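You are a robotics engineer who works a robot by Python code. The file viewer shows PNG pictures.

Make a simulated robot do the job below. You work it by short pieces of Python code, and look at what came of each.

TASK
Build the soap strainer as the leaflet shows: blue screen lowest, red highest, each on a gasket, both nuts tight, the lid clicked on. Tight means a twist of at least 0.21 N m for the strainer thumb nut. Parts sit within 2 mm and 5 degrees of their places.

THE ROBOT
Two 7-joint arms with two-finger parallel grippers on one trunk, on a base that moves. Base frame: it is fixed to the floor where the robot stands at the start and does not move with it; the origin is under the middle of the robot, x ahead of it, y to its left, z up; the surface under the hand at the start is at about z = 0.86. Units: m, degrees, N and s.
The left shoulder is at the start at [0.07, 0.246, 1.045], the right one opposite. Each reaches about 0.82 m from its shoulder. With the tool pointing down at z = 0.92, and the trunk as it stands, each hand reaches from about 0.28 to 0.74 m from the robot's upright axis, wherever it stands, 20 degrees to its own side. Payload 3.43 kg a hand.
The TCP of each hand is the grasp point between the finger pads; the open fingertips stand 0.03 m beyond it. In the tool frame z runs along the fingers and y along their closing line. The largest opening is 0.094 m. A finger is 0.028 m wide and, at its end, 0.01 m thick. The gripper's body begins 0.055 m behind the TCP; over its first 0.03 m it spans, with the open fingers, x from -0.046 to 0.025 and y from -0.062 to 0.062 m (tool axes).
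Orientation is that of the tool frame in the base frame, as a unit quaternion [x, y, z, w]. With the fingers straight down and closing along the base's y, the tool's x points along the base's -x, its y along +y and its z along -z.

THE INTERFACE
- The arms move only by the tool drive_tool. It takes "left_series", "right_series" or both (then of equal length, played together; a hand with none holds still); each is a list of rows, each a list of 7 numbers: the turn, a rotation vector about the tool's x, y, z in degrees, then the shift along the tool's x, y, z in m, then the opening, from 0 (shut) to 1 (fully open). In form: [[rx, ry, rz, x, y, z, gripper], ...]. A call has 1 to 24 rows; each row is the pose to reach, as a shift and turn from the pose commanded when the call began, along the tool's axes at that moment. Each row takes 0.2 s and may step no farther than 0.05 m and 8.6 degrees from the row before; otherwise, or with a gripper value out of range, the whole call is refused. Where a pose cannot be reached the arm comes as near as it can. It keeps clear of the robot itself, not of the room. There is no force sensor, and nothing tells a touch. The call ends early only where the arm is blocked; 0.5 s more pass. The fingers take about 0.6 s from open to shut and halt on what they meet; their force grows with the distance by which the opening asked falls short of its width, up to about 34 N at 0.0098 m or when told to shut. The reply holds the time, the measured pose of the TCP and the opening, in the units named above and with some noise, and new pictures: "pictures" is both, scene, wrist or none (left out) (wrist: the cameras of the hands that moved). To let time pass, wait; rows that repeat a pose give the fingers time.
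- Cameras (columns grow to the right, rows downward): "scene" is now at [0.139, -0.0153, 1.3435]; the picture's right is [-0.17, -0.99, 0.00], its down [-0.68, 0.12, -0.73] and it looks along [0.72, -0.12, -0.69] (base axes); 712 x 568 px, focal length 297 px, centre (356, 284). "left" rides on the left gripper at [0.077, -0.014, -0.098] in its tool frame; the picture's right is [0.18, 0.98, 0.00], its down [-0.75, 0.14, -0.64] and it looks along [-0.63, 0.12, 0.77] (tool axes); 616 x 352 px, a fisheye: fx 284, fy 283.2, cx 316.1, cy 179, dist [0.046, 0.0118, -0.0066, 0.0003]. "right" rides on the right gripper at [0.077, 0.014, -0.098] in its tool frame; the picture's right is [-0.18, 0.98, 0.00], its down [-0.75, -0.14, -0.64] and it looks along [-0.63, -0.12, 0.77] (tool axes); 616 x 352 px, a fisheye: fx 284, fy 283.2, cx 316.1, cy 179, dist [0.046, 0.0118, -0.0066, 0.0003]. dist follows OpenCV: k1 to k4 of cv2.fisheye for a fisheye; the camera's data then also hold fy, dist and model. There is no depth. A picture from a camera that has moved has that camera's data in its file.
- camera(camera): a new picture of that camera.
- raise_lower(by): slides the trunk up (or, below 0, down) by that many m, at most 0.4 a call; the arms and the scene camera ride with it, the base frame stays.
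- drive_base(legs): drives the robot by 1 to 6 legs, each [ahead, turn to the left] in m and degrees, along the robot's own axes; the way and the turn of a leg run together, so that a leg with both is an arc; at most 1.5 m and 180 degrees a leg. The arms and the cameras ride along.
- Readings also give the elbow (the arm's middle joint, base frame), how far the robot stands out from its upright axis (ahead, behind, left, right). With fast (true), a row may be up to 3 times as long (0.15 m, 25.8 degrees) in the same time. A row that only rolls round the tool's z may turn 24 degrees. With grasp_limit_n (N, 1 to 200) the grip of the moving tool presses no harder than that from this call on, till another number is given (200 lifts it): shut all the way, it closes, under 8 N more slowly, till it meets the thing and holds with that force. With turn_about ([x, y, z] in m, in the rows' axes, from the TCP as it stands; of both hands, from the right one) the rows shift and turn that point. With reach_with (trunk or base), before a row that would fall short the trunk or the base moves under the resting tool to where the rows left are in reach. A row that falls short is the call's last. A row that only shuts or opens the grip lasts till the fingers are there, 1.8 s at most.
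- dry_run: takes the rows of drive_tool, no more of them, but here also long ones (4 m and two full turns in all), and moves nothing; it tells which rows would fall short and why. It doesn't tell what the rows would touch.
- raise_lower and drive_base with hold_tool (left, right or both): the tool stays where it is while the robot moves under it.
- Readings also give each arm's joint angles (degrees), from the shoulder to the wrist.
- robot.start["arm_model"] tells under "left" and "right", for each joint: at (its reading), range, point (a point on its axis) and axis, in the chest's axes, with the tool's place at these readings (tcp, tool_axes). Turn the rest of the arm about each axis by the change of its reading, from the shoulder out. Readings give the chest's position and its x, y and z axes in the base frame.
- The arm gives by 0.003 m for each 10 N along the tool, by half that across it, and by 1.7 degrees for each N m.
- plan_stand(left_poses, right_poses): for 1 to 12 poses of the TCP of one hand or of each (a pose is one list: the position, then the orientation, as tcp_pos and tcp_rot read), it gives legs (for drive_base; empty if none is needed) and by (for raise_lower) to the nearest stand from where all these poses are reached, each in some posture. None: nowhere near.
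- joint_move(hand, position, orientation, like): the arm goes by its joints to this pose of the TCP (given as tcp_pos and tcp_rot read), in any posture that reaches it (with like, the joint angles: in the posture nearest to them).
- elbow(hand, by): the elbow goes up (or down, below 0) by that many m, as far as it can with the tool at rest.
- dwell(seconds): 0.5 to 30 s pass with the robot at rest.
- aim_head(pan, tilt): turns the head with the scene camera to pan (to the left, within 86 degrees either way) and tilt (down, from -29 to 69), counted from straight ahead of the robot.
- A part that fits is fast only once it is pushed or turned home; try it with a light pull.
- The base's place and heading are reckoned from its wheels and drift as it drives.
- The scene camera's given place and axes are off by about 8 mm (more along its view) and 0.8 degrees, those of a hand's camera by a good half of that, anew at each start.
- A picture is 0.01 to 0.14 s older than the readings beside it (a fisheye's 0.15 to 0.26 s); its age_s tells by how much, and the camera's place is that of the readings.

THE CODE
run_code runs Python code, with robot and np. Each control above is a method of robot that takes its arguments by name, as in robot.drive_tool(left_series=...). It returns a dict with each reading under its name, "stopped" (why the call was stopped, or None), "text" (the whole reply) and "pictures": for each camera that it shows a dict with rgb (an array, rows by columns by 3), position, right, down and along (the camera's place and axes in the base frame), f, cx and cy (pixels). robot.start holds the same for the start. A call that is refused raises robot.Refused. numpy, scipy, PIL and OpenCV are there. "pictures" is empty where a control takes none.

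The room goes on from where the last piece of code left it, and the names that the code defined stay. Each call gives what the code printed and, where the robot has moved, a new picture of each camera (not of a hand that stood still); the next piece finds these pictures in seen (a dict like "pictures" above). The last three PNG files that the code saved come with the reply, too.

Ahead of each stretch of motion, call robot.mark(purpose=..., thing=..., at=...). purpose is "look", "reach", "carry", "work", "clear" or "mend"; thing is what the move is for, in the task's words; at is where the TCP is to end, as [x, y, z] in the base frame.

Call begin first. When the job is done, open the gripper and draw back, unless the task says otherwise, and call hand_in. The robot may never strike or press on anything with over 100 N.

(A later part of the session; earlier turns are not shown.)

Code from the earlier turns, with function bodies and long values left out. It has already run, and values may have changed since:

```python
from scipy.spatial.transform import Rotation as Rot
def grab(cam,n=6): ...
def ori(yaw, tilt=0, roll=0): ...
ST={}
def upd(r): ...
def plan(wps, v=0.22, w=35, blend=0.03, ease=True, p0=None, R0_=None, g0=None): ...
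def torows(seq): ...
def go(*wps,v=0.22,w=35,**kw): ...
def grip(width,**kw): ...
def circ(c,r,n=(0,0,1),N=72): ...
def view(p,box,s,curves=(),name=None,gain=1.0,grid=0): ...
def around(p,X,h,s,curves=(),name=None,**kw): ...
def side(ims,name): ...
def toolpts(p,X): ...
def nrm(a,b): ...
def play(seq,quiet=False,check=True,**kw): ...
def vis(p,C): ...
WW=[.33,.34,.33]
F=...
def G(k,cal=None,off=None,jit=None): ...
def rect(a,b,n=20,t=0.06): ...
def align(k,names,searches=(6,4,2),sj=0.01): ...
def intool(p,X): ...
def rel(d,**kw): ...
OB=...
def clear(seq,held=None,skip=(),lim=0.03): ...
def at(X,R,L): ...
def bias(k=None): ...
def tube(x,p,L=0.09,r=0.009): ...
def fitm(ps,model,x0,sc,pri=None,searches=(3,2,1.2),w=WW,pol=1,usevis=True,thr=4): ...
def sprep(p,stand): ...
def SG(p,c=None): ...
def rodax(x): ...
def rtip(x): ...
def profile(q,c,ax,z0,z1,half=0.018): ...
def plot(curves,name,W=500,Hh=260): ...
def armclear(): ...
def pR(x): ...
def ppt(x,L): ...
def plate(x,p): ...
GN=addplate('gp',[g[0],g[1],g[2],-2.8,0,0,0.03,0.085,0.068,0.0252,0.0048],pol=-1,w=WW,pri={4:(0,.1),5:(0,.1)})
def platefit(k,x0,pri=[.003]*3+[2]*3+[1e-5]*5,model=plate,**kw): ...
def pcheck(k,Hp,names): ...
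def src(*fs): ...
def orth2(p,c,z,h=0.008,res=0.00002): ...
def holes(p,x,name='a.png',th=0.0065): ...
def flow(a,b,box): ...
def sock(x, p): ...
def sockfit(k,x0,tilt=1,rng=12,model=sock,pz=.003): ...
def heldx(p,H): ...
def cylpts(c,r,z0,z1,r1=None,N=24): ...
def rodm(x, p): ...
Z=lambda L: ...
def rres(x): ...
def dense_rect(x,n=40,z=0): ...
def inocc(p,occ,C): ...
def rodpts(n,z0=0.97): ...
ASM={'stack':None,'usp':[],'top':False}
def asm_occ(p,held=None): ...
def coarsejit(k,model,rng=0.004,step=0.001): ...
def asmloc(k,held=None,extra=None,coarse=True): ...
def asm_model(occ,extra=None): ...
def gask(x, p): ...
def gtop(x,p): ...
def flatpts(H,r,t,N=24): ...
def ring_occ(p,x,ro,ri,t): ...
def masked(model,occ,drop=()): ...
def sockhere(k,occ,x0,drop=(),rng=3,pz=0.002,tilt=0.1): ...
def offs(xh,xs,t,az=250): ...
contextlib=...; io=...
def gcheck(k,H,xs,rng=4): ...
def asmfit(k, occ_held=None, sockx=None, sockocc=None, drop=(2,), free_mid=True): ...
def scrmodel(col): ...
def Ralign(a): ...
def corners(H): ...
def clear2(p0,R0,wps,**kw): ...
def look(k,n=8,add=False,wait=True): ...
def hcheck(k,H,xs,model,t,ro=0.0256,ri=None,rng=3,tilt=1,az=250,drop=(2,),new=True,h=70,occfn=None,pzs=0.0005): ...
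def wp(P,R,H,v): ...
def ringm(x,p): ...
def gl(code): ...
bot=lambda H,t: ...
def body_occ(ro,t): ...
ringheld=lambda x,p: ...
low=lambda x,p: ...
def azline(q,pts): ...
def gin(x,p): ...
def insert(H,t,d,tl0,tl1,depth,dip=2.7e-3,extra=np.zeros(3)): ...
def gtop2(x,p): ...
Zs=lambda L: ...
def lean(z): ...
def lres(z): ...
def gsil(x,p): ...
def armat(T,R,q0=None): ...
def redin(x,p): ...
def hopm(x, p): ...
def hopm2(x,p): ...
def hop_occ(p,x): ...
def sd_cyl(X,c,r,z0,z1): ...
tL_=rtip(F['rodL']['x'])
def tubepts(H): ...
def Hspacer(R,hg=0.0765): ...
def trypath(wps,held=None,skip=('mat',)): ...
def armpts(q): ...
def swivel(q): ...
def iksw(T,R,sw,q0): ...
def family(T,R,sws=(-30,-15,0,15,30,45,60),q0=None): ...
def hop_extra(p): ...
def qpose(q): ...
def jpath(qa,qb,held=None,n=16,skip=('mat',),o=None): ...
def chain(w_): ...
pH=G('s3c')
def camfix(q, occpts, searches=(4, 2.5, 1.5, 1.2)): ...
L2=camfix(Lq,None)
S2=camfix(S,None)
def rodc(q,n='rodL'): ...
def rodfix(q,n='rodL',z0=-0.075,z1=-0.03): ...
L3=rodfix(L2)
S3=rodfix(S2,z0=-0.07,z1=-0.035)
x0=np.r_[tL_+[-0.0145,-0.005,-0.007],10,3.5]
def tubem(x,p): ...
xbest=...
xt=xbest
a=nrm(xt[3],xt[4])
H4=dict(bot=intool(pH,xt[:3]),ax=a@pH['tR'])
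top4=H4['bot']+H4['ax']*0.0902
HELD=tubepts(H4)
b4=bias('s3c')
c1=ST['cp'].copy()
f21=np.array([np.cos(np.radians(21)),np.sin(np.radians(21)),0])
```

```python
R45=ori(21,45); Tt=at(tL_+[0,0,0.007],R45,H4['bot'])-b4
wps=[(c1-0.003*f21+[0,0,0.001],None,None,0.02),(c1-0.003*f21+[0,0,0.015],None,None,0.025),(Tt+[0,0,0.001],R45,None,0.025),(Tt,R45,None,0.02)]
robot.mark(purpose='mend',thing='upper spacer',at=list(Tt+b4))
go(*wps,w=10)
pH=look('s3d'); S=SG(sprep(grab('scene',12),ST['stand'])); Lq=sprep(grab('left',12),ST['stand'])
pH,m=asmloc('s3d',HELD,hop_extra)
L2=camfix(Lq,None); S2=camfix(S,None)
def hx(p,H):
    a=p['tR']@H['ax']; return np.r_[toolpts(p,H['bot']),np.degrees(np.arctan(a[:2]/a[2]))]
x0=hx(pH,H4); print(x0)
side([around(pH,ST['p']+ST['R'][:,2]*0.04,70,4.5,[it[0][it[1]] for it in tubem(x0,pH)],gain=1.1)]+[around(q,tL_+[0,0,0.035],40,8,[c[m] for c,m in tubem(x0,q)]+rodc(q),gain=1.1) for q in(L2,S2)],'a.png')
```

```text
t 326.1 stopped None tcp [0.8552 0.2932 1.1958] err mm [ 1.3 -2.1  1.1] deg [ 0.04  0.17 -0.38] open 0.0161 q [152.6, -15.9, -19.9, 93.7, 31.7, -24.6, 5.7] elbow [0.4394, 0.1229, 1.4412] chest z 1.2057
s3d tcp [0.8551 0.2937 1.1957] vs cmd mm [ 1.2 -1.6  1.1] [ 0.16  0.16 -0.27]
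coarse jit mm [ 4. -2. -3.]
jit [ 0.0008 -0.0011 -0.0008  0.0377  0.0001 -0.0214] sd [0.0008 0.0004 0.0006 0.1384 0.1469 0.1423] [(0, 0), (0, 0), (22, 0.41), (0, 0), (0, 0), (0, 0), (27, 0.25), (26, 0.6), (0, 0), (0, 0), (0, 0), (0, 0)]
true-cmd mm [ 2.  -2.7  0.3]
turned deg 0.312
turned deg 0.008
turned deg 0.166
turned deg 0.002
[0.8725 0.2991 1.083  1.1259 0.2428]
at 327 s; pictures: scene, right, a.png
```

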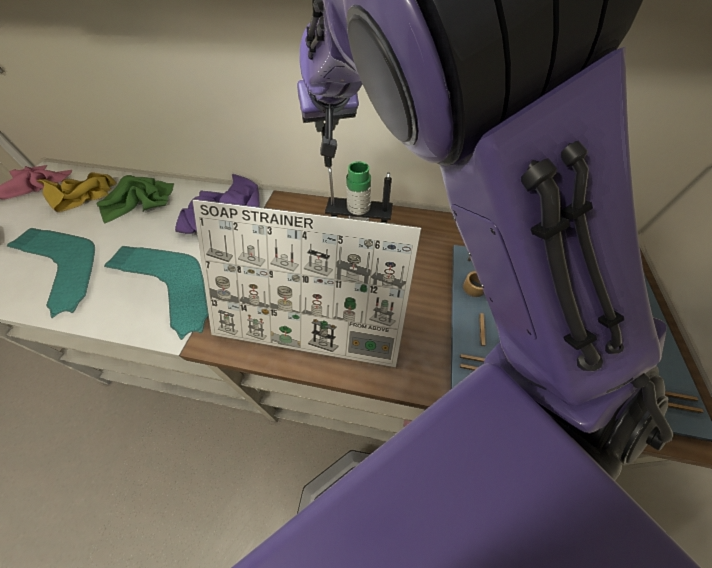

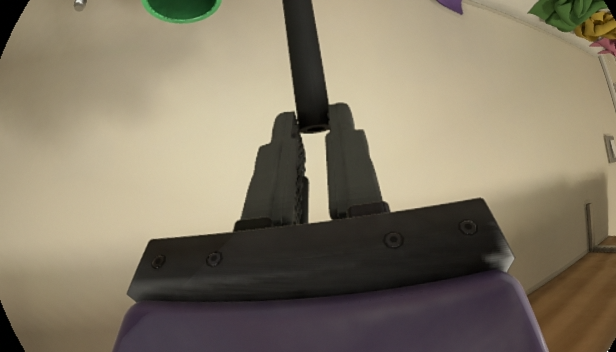

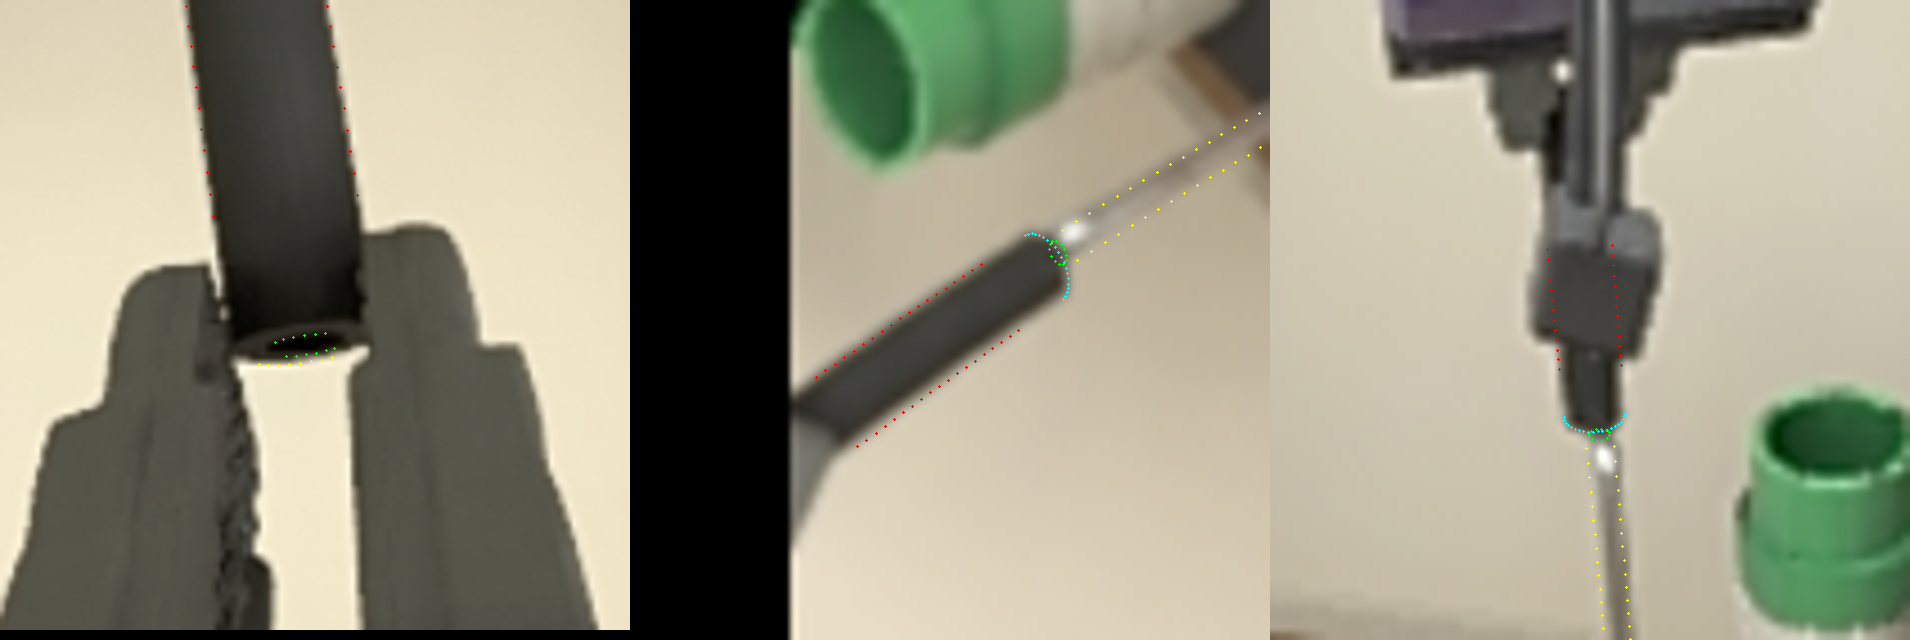

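```python
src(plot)
def prof2(q,t,zs):
    out=[]
    for z0,z1 in zs:
        s,I,u=profile(q,t,[0,0,1],z0,z1,half=0.022); out.append((s,I))
    return out,u
Lq=sprep(grab('left',30),ST['stand']); S=SG(sprep(grab('scene',30),ST['stand']))
with contextlib.redirect_stdout(io.StringIO()): L2=camfix(Lq,None); S2=camfix(S,None)
def edges_half(s,I,c,r,m=0.0035):
    g=I.mean(1); o=[]
    for sg in(-1,1):
        k=np.abs(s-c-sg*r)<m; d=np.gradient(g)*sg; ss=s[k]; dd=np.clip(d[k],0,None); dd=np.clip(dd-0.5*dd.max(),0,None); o.append((ss*dd).sum()/dd.sum())
    return o
for nm,q in(('left',L2),('scene',S2)):
    for z0,z1,r in((0.022,0.034,.009),(0.011,0.021,.009),(-0.025,-0.013,.004),(-0.04,-0.025,.004),(-0.06,-0.04,.004)):
        s,I,u=profile(q,tL_,[0,0,1],z0,z1,half=0.022); a_,b_=edges_half(s,I,0.0005,r,0.004)
        print(nm,z0,z1,'edges',round(a_*1e3,2),round(b_*1e3,2),'centre',round((a_+b_)*500,2),'w',round((b_-a_)*1e3,1),u)
plot([prof2(L2,tL_,((0.011,0.021),(-0.03,-0.013)))[0],prof2(S2,tL_,((0.011,0.021),(-0.03,-0.013)))[0]],'b.png')
xt=fitm([pH,L2,S2],lambda x,p:tubem(x,p) if p.get('model')=='fisheye' else [(C,m&(((C-x[:3])@nrm(x[3],x[4]))<0.02)) for C,m in tube(x,p,0.0902,0.0088)[:2]],x0,[1e-3]*3+[1,1],pri=[.003,.003,.003,2,2],searches=(2,1.5,1.2),usevis=False)
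print((xt[:3]-tL_)*1000)
side([around(q,tL_+[0,0,0.0],20,22,[c[m] for c,m in tubem(xt,q)]+rodc(q),gain=1.1) for q in(L2,S2)],'a.png')
```

```text
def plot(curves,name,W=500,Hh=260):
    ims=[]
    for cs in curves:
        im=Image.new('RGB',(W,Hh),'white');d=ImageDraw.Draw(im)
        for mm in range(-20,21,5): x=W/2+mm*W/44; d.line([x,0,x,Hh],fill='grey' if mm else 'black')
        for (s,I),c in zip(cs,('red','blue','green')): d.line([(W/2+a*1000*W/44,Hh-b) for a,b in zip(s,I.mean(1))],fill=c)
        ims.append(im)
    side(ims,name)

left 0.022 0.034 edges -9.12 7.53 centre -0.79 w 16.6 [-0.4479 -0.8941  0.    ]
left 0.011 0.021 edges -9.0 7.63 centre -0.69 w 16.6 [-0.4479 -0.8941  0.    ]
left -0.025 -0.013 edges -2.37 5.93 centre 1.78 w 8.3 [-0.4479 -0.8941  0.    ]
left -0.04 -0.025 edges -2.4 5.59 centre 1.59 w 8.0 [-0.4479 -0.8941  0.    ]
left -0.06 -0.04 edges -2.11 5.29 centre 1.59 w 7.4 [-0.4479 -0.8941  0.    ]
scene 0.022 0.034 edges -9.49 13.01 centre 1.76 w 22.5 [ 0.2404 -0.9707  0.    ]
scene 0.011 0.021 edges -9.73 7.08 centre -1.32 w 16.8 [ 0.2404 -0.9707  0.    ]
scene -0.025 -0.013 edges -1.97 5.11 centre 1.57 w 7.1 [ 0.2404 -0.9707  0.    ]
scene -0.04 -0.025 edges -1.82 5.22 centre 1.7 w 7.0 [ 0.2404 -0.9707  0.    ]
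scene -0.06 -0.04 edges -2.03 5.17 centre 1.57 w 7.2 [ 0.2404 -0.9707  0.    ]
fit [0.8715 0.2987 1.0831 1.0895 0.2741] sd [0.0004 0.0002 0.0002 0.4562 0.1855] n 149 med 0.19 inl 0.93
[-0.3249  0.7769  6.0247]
at 327 s; pictures: b.png, a.png
```

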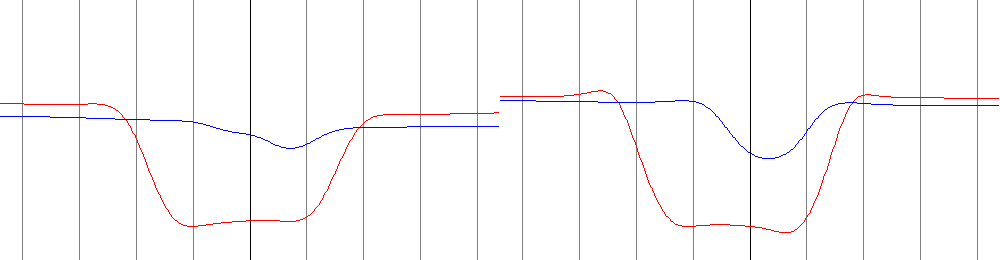

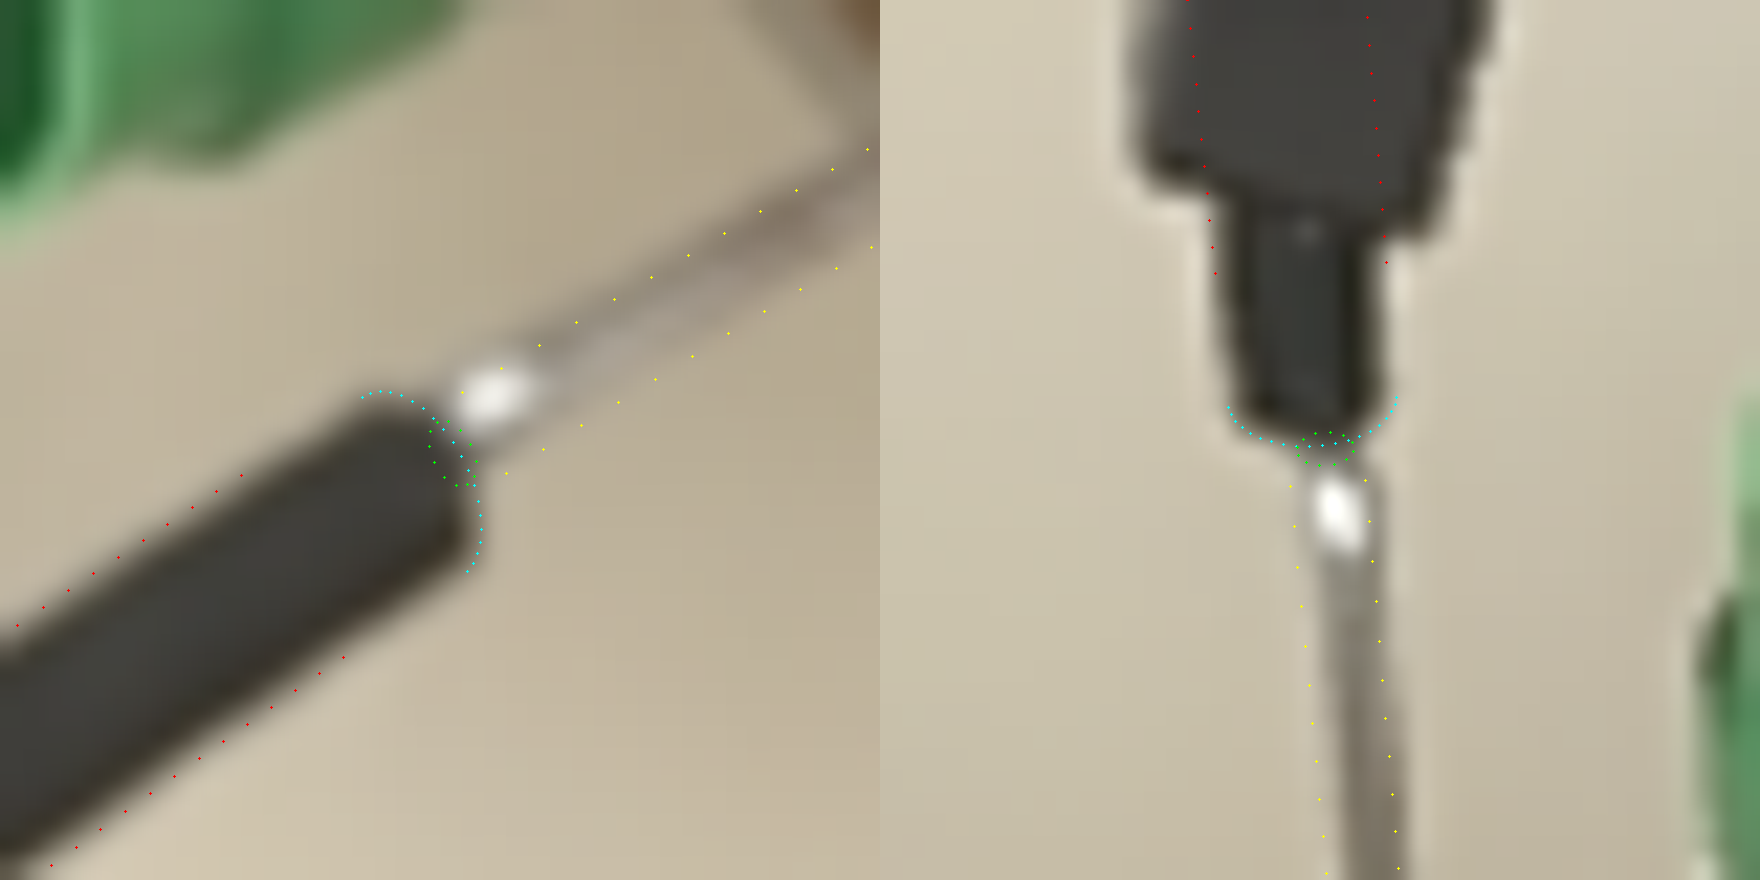

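```python
def lat2(t,zt=((0.011,0.019),)):
    Lq=sprep(grab('left',30),ST['stand']); S=SG(sprep(grab('scene',30),ST['stand']))
    with contextlib.redirect_stdout(io.StringIO()): L2=camfix(Lq,None); S2=camfix(S,None)
    U=[];D=[]
    for nm,q in(('left',L2),('scene',S2)):
        cs=[]
        for z0,z1,r in(zt[0]+(.009,),(-0.055,-0.028,.004)):
            s,I,u=profile(q,t,[0,0,1],z0,z1,half=0.022); a_,b_=edges_half(s,I,0.0015,r,0.004); cs.append((a_+b_)/2)
            print(nm,'centre',round((a_+b_)*500,2),'w',round((b_-a_)*1e3,1),end='; ')
        U.append(u[:2]); D.append(cs[0]-cs[1])
    d=np.linalg.solve(np.array(U),np.array(D)); print('\ntube minus rod mm',(d*1000).round(2))
    side([around(q,t,20,20,rodc(q),gain=1.1) for q in(L2,S2)],'a.png'); return d
rel([0.0004,-0.0025,-0.002],v=0.015)
upd(robot.dwell(seconds=0.5))
d=lat2(tL_,((0.009,0.017),))
```

```text
t 327.6 stopped None tcp [0.8546 0.2911 1.1947] err mm [ 0.3 -1.7  2. ] deg [ 0.04  0.28 -0.12] open 0.0161 q [152.9, -15.6, -19.8, 94.4, 31.5, -24.0, 5.1] elbow [0.4359, 0.1203, 1.4424] chest z 1.2057
left centre 2.12 w 16.6; left centre 1.8 w 7.3; scene centre 2.12 w 16.6; scene centre 1.78 w 7.3; 
tube minus rod mm [-0.01 -0.36]
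at 328 s; pictures: scene, right, a.png
```

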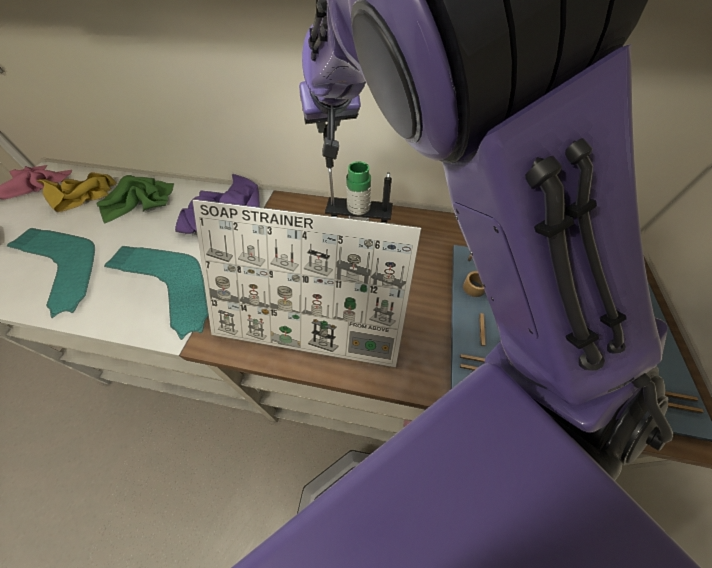

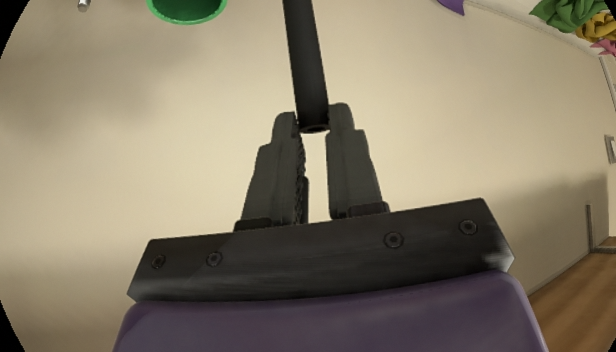

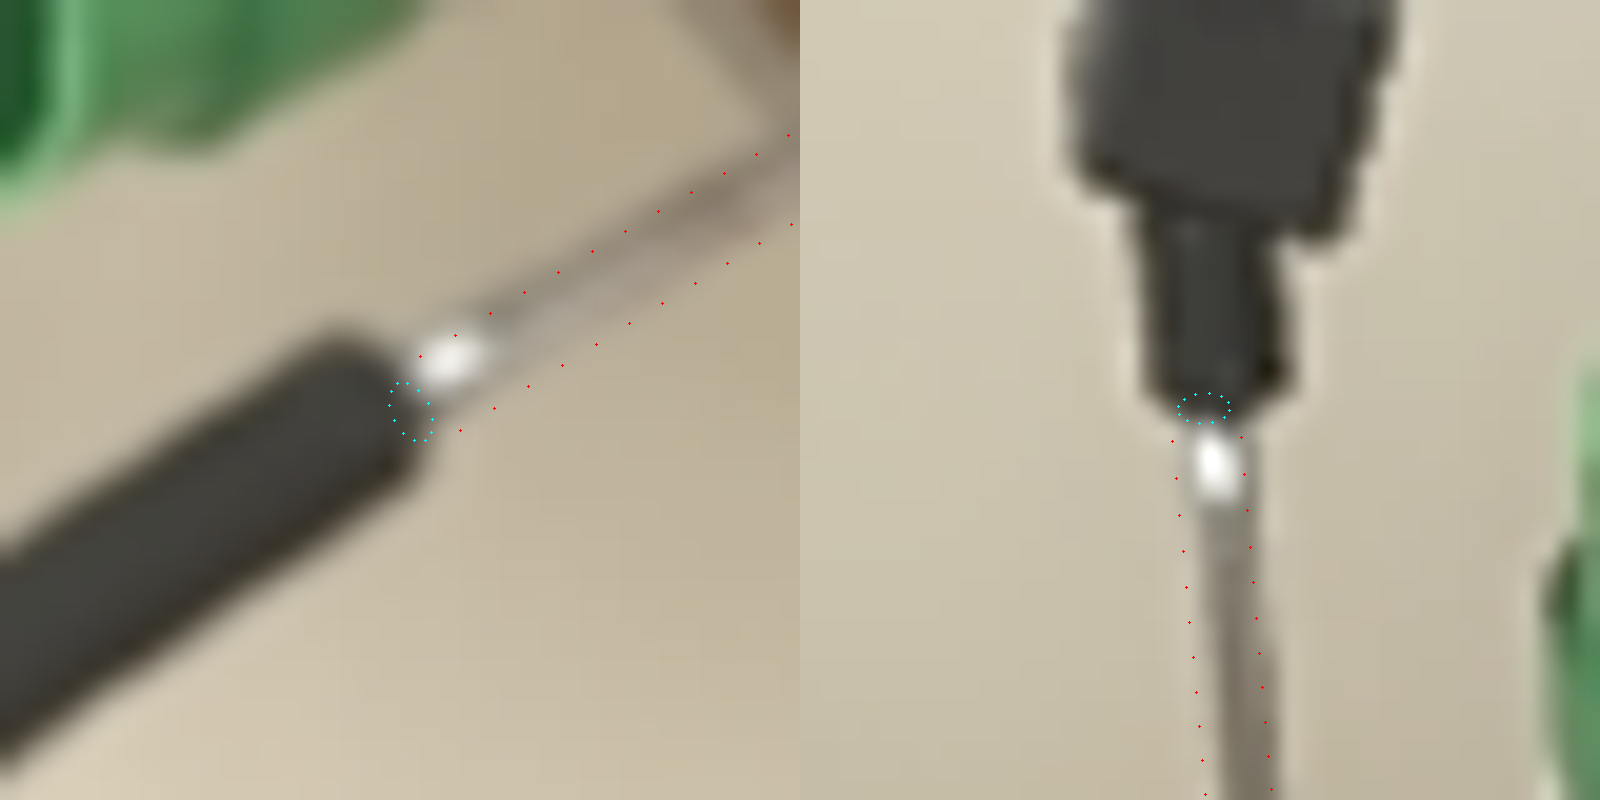

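```python
c1=ST['cp'].copy()
robot.mark(purpose='carry',thing='upper spacer',at=list(ST['p']-[0,0,0.11]))
go((c1+[0.0,0.0003,-0.006],None,None,0.02),(c1+[-0.0002,0.0003,-0.021],None,None,0.02))
pH=look('s3e')
d=lat2(tL_,((-0.008,0.0),))
x0=hx(pH,H4); xt=fitm([pH],tubem,x0,[1e-3]*3+[1,1],pri=[.003,.003,.003,2,2],searches=(2,1.5,1.2),usevis=False); a=nrm(xt[3],xt[4])
print('top in tool',intool(pH,xt[:3]+a*0.0902),top4,(xt[:3]-tL_)*1000)
```

```text
t 330.0 stopped None tcp [0.8554 0.2894 1.175 ] err mm [ 1.3 -3.7  3.3] deg [ 0.18 -0.02 -0.36] open 0.0161 q [151.4, -15.1, -18.9, 95.8, 31.0, -20.0, 3.7] elbow [0.448, 0.1233, 1.4422] chest z 1.2057
s3e tcp [0.8554 0.2903 1.1744] vs cmd mm [ 1.3 -2.8  2.7] [ 0.24 -0.08 -0.26]
left centre 1.55 w 16.8; left centre 1.96 w 7.0; scene centre 3.58 w 21.6; scene centre 1.59 w 7.0; 
tube minus rod mm [ 3.35 -1.22]
fit [0.8701 0.2962 1.0623 2.3196 0.5228] sd [0.001  0.0003 0.0003 0.6914 0.2352] n 65 med 0.12 inl 0.94
top in tool [ 0.0018 -0.0002  0.0293] [ 0.0015 -0.0002  0.0292] [ -1.7215  -1.7351 -14.7255]
at 331 s; pictures: scene, right, a.png
```

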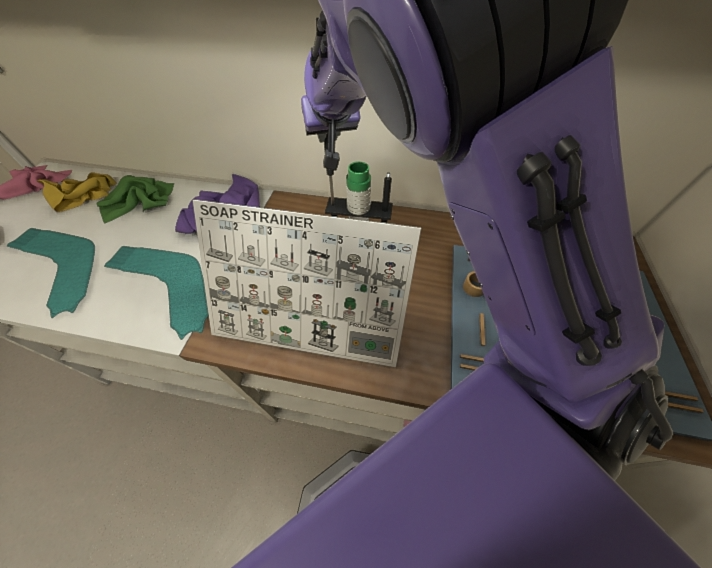

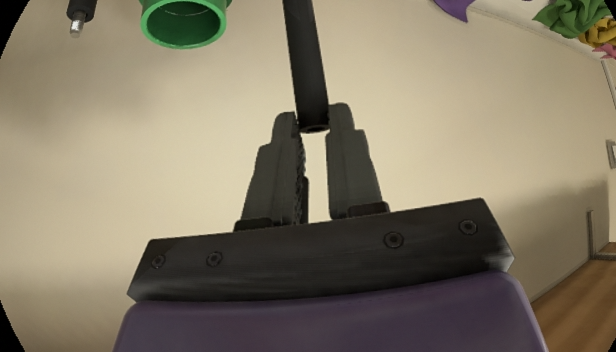

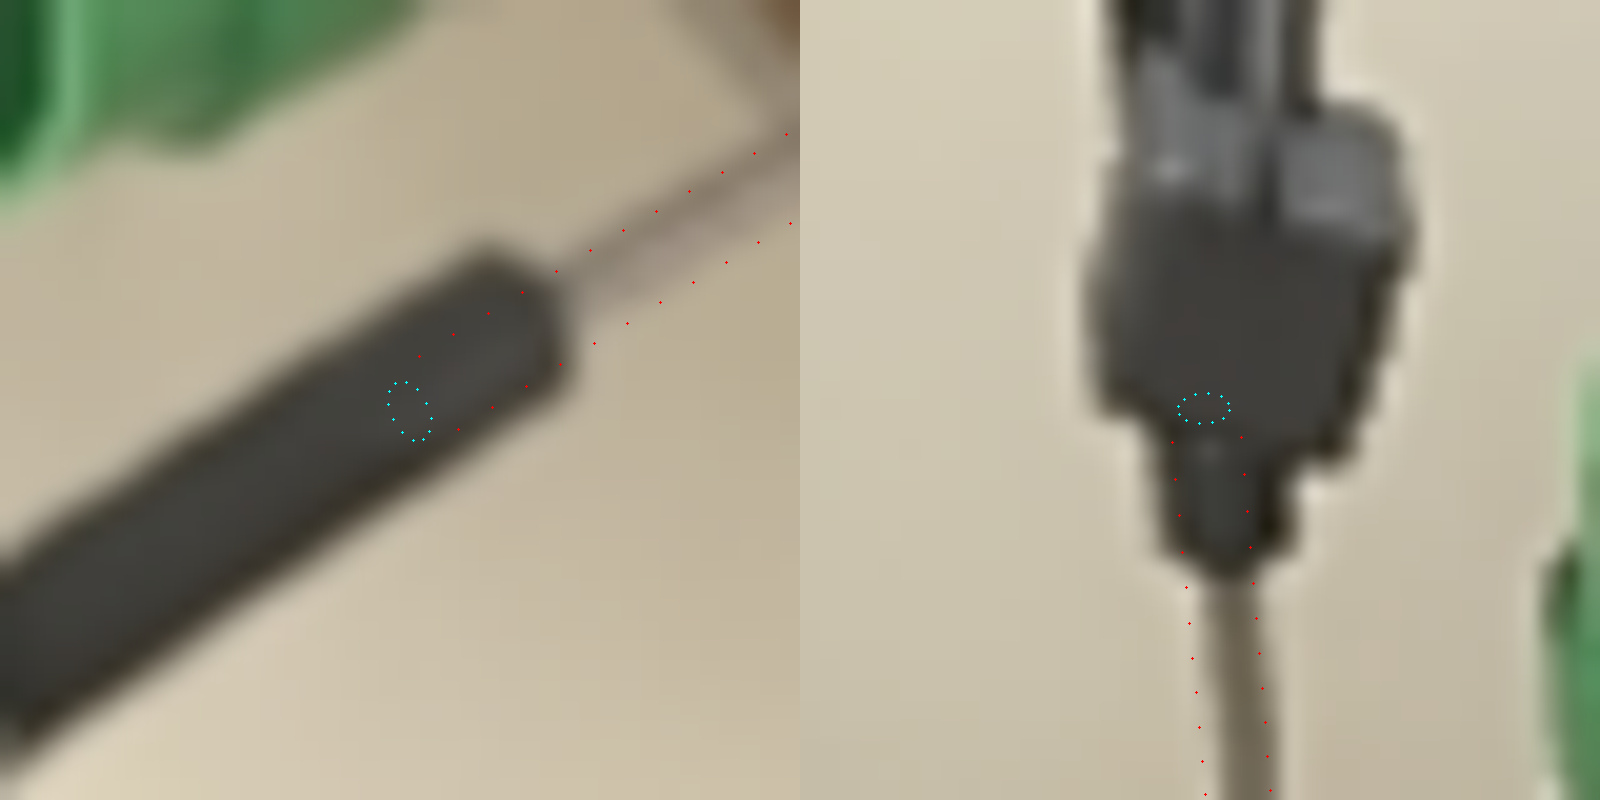

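```python
c1=ST['cp'].copy(); R1=ST['cR'].copy(); HT=dict(c=top4); P0=c1+R1@top4
wps=[wp(P0-0.0012*f21+[0,0.0003,-0.02],R1,HT,0.05),wp(P0-0.0018*f21+[0,0.0005,-0.078],ori(21,44),HT,0.07),wp(P0-0.0018*f21+[0,0.0005,-0.0895],ori(21,43.5),HT,0.04)]
seq=trypath(wps,HELD,skip=('mat','rodL','mid','lsp'))
play(seq); armclear()
pH=look('s3f'); pH,m=asmloc('s3f',HELD,hop_extra)
x0=hx(pH,H4); x0[3:]=0; x0[:2]=tL_[:2]+[0,-0.001]
xt=fitm([pH],tubem,x0,[1e-3]*3+[1,1],pri=[.001,.001,.003,.7,.7],searches=(2,1.5,1.2),usevis=False); a=nrm(xt[3],xt[4])
print('top in tool',intool(pH,xt[:3]+a*0.0902),top4,(xt[:3]-np.r_[tL_[:2],0.970])*1000)
Lq=sprep(grab('left',12),ST['stand'])
side([around(pH,ST['p']+ST['R'][:,2]*0.04,90,4,[it[0][it[1]] for it in tubem(xt,pH)],gain=1.1),around(Lq,tL_+[0,0,-0.06],45,8,[],gain=1.2)],'a.png')
```

```text
rows 10 clearances mm [(15, 'leaflet', 'cam', 7), (17, 'stack', 'fingers', 9), (19, 'neck', 'fingers', 7)]
every row is in reach
t 332.9 stopped None tcp [0.8544 0.2909 1.0851] err mm [ 1.4 -2.3  2.4] deg [ 0.05 -0.03 -0.28] open 0.0161 q [142.9, -12.2, -15.8, 98.1, 28.8, -7.9, -0.1] elbow [0.4778, 0.1364, 1.4151] chest z 1.2057
forearm axis to leaflet mm 126 to lamp 188 q6 -7.9
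s3f tcp [0.8542 0.2916 1.0854] vs cmd mm [ 1.3 -1.6  2.7] [-0.05 -0.04 -0.34]
coarse jit mm [-3.  0. -1.]
jit [-0.0018 -0.0008 -0.0009  0.368  -0.0452  0.0313] sd [0.0002 0.0001 0.0001 0.041  0.0681 0.1265] [(37, 0.21), (0, 0), (17, 0.23), (0, 0), (0, 0), (24, 0.34), (30, 0.12), (61, 0.28), (16, 0.21), (8, 0.35), (19, 0.69), (13, 0.2)]
true-cmd mm [-0.6 -2.4  1.8]
fit [ 0.8707  0.2974  0.9716 -0.3672 -0.0978] sd [0.0007 0.0002 0.0003 0.6169 0.2325] n 47 med 0.19 inl 0.98
top in tool [ 0.002  -0.0003  0.0294] [ 0.0015 -0.0002  0.0292] [-1.1247 -0.5298  1.6225]
at 333 s; pictures: scene, right, a.png
```

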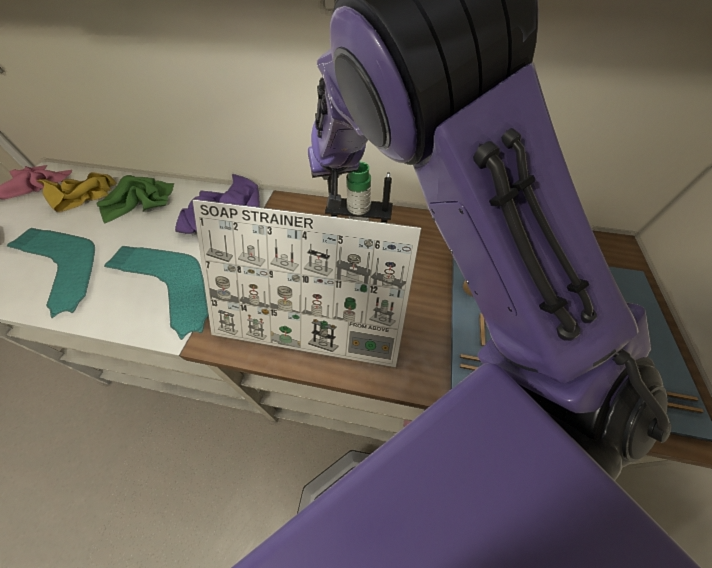

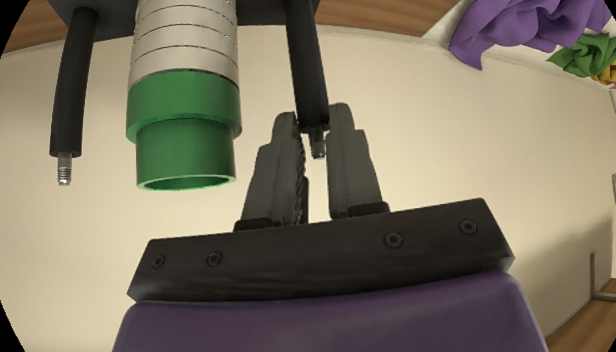

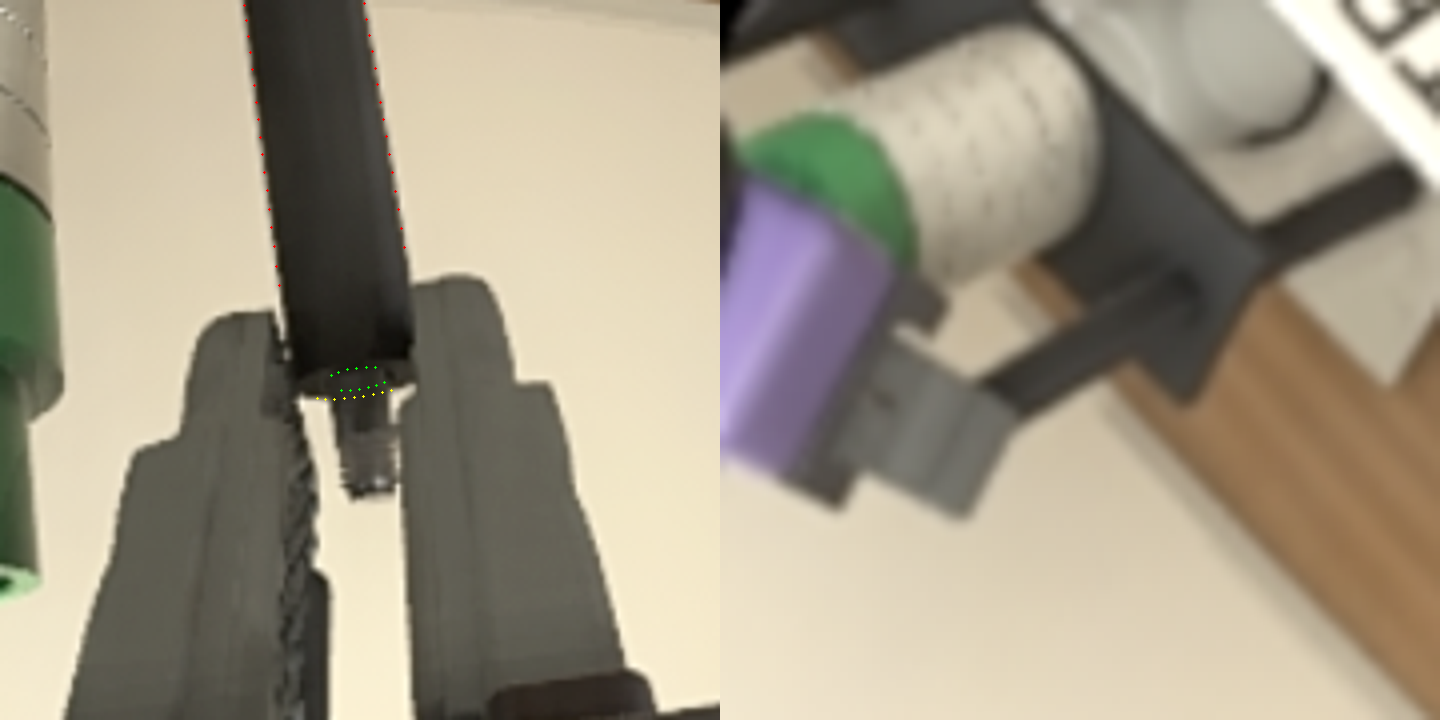

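```python
robot.mark(purpose='clear',thing='upper spacer',at=list(ST['p']+[-0.015,-0.005,0.05]))
grip(0.026); HELD=None
OB['uspL']=lambda X:sd_cyl(X,tL_,0.009,0.97,1.0605); ASM['usp'].append('rodL')
p=look('s3g',n=16)
view(p,(20,0,380,220),5,[],'a.png',gain=1.1)
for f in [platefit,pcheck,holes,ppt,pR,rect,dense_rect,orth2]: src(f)
print(F['gp']['x'],F['mid']['x'],GN)
```

```text
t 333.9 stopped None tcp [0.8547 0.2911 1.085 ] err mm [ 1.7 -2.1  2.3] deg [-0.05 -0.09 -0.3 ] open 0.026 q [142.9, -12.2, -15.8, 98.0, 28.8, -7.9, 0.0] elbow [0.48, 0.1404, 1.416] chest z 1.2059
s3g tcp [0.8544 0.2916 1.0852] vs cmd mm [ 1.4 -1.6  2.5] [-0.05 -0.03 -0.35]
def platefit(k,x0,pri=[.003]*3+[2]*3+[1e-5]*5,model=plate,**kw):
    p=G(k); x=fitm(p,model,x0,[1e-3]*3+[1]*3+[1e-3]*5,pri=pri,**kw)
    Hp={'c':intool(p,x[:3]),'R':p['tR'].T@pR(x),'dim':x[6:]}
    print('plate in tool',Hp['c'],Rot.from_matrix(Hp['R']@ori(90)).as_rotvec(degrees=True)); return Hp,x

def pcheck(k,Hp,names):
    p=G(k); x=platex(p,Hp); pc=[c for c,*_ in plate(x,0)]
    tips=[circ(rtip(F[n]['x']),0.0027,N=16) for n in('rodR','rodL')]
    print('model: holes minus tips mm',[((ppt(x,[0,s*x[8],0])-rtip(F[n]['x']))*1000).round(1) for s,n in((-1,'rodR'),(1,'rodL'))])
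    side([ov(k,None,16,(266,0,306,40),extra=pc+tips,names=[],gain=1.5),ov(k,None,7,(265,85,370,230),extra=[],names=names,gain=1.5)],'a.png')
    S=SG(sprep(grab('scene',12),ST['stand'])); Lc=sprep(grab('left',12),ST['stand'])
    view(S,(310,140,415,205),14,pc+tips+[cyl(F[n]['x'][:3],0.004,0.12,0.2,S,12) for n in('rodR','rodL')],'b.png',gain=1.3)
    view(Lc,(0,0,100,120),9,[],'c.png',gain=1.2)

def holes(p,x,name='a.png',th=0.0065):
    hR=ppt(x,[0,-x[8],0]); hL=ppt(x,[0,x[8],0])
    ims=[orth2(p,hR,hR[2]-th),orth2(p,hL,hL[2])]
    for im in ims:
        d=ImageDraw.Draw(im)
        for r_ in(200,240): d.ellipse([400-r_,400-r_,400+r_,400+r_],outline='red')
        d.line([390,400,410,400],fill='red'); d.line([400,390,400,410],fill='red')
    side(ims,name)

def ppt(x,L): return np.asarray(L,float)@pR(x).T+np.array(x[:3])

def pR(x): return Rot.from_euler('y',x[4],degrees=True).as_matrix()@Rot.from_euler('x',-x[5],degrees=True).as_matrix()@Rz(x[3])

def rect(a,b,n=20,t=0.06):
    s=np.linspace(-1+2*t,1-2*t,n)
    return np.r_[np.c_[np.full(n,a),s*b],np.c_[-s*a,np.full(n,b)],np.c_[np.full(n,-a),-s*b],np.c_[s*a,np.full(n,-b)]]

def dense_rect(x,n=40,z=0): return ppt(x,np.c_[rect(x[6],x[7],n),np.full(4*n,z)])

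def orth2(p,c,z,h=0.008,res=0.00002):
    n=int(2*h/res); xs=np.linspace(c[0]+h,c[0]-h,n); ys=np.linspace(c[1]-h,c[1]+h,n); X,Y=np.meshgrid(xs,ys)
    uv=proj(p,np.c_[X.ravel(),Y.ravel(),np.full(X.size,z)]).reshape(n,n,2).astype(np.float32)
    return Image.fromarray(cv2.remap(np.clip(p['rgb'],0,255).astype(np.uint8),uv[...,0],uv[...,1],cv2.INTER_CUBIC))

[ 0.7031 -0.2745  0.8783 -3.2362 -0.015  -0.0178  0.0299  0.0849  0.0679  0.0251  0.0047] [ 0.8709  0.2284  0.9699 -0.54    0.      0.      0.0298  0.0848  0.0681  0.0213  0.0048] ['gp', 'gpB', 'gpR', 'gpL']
at 334 s; pictures: scene, right, a.png
```

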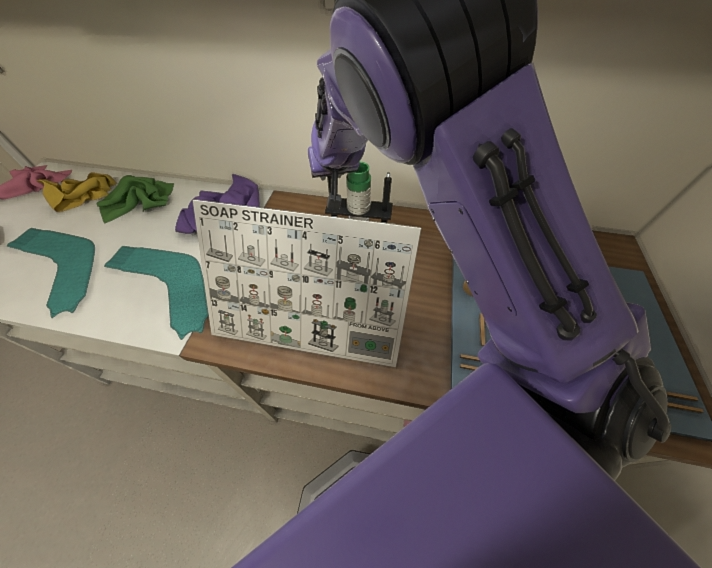

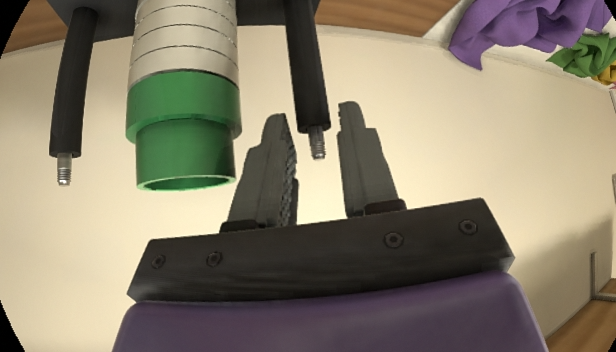

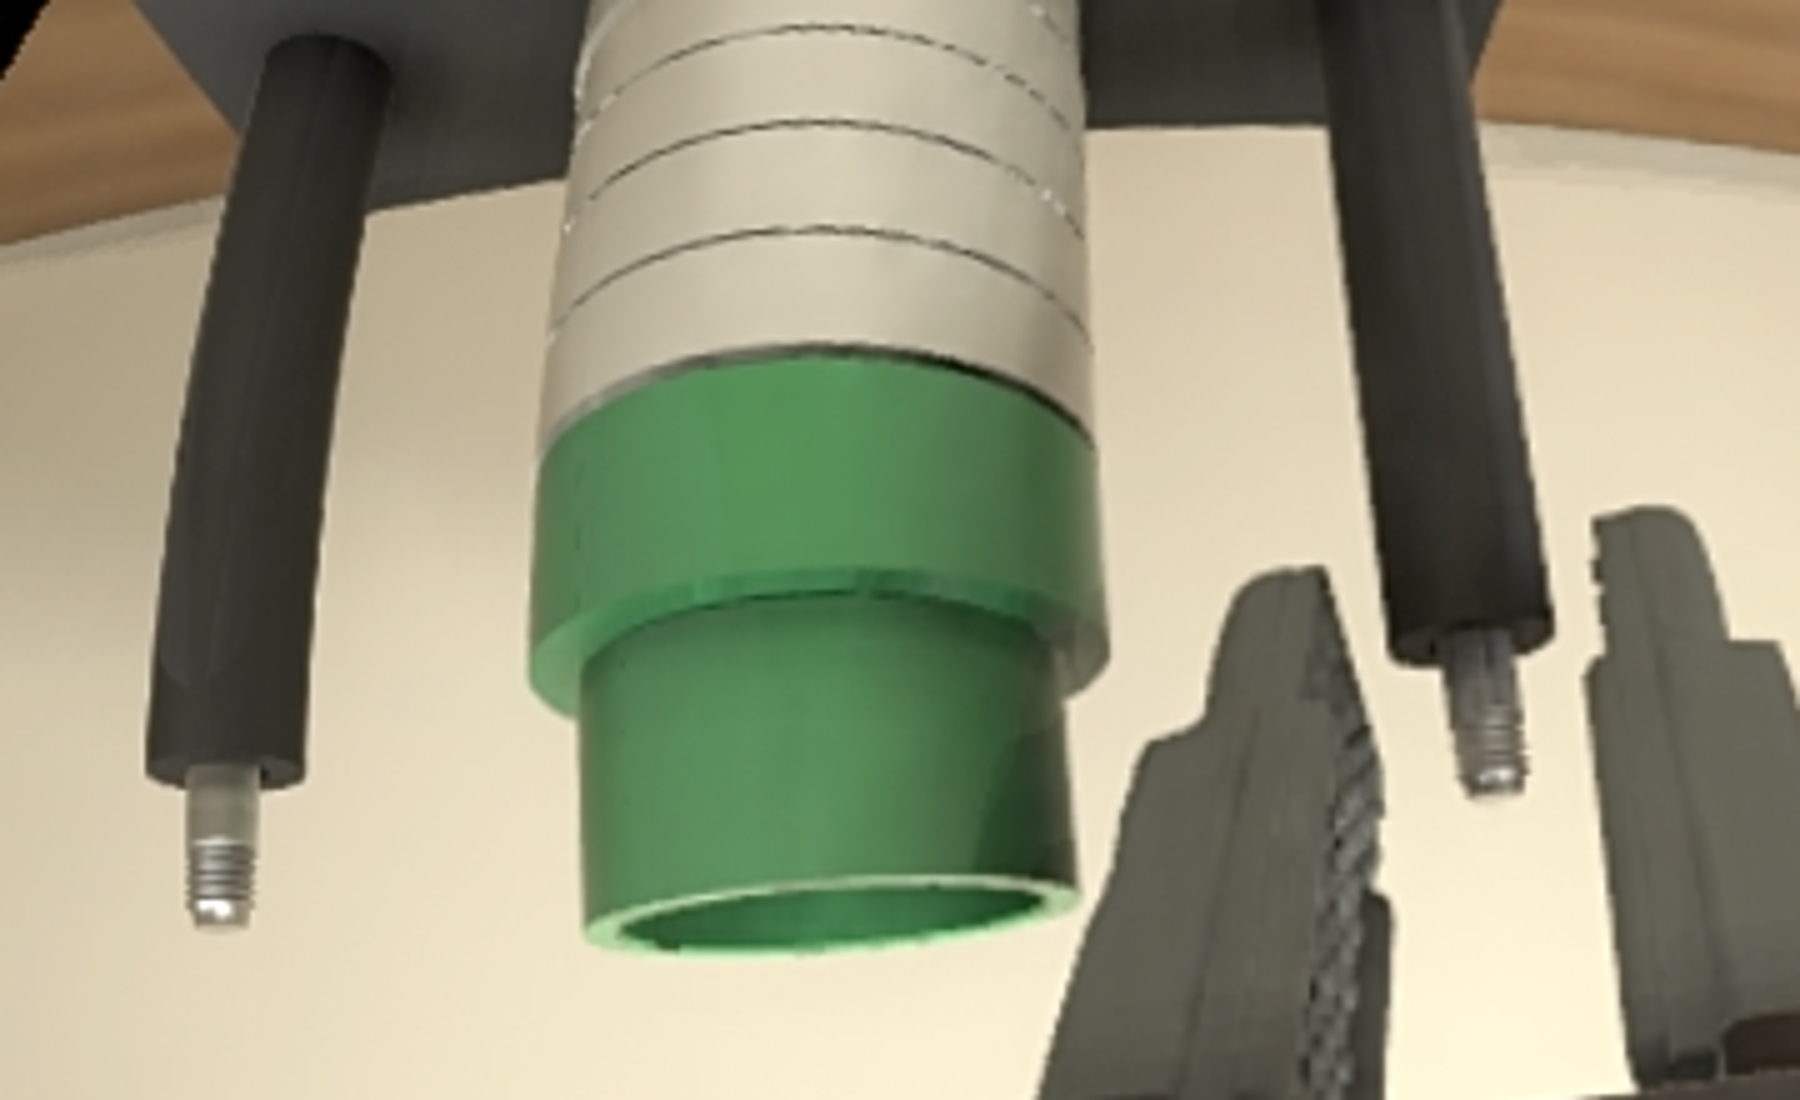

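```python
xp=np.array(F['gp']['x']); Rg=ori(90+xp[3],0)
Tg=at(xp[:3]+[0,0,-0.0066],Rg,[0,0,0.0307])-np.array([-0.0015,-0.0015,0.0003]); Th=Tg+[0,0,0.028]
c0=ST['cp'].copy(); Rc=ST['cR']
wps=[(c0+[-0.012,-0.005,0.035],ori(21,40),None,0.10),((0.805,0.25,1.135),ori(28,28),0.035),((0.79,0.10,1.13),ori(50,14),0.05),((0.75,-0.08,1.07),ori(72,3),0.07),(Th+[0.004,0.012,0.035],Rg,0.076),(Th,Rg,0.076,0.12)]
seq=trypath(wps)
robot.mark(purpose='reach',thing='grey top plate',at=list(Tg))
play(seq); armclear()
p=look('tp0',add=True)
align('tp0',GN+['lid','nut1'],searches=(5,3,2),sj=0.003); print(bias('tp0'))
Hp,x=platefit('tp0',xp,pri=[.003,.003,.0005,2,.1,.1]+[1e-5]*5)
p=G('tp0'); view(p,(150,0,480,260),3,[c for c,*_ in plate(x,p)],'a.png',gain=1.2)
```

```text
rows 21 clearances mm [(2, 'uspL', 'fingers', 0), (6, 'rodL', 'fingers', 0), (12, 'leaflet', 'cam', 1), (13, 'neck', 'fingers', 3), (15, 'stack', 'fingers', 0)]
every row is in reach
t 339.1 stopped None tcp [ 0.7033 -0.2752  0.9318] err mm [-1.3 -2.2  1.7] deg [ 0.    0.   -0.25] open 0.0755 q [155.7, 39.0, -72.4, 107.2, 34.0, -37.0, -131.5] elbow [0.5789, -0.1188, 1.3902] chest z 1.2064
forearm axis to leaflet mm 315 to lamp 202 q6 -37.0
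tp0 tcp [ 0.7033 -0.2744  0.9314] vs cmd mm [-1.3 -1.4  1.3] [ 0.14  0.08 -0.29]
align tp0 [ 0.4 -1.2 -1. ] [('gp', 64, 0.12), ('gpB', 49, 0.19), ('gpL', 21, 0.11)]
[-0.0009 -0.0025  0.0003]
fit [ 0.7031 -0.2744  0.8782 -3.3205 -0.0221 -0.0174  0.0298  0.0849  0.0679  0.0251  0.0047] sd [0.0001 0.0001 0.0002 0.0756 0.0977 0.082  0.     0.     0.     0.     0.    ] n 136 med 0.19 inl 0.9
plate in tool [-0.001   0.0006  0.0522] [ 0.1056  0.0821 -0.1675]
at 340 s; pictures: scene, right, a.png
```

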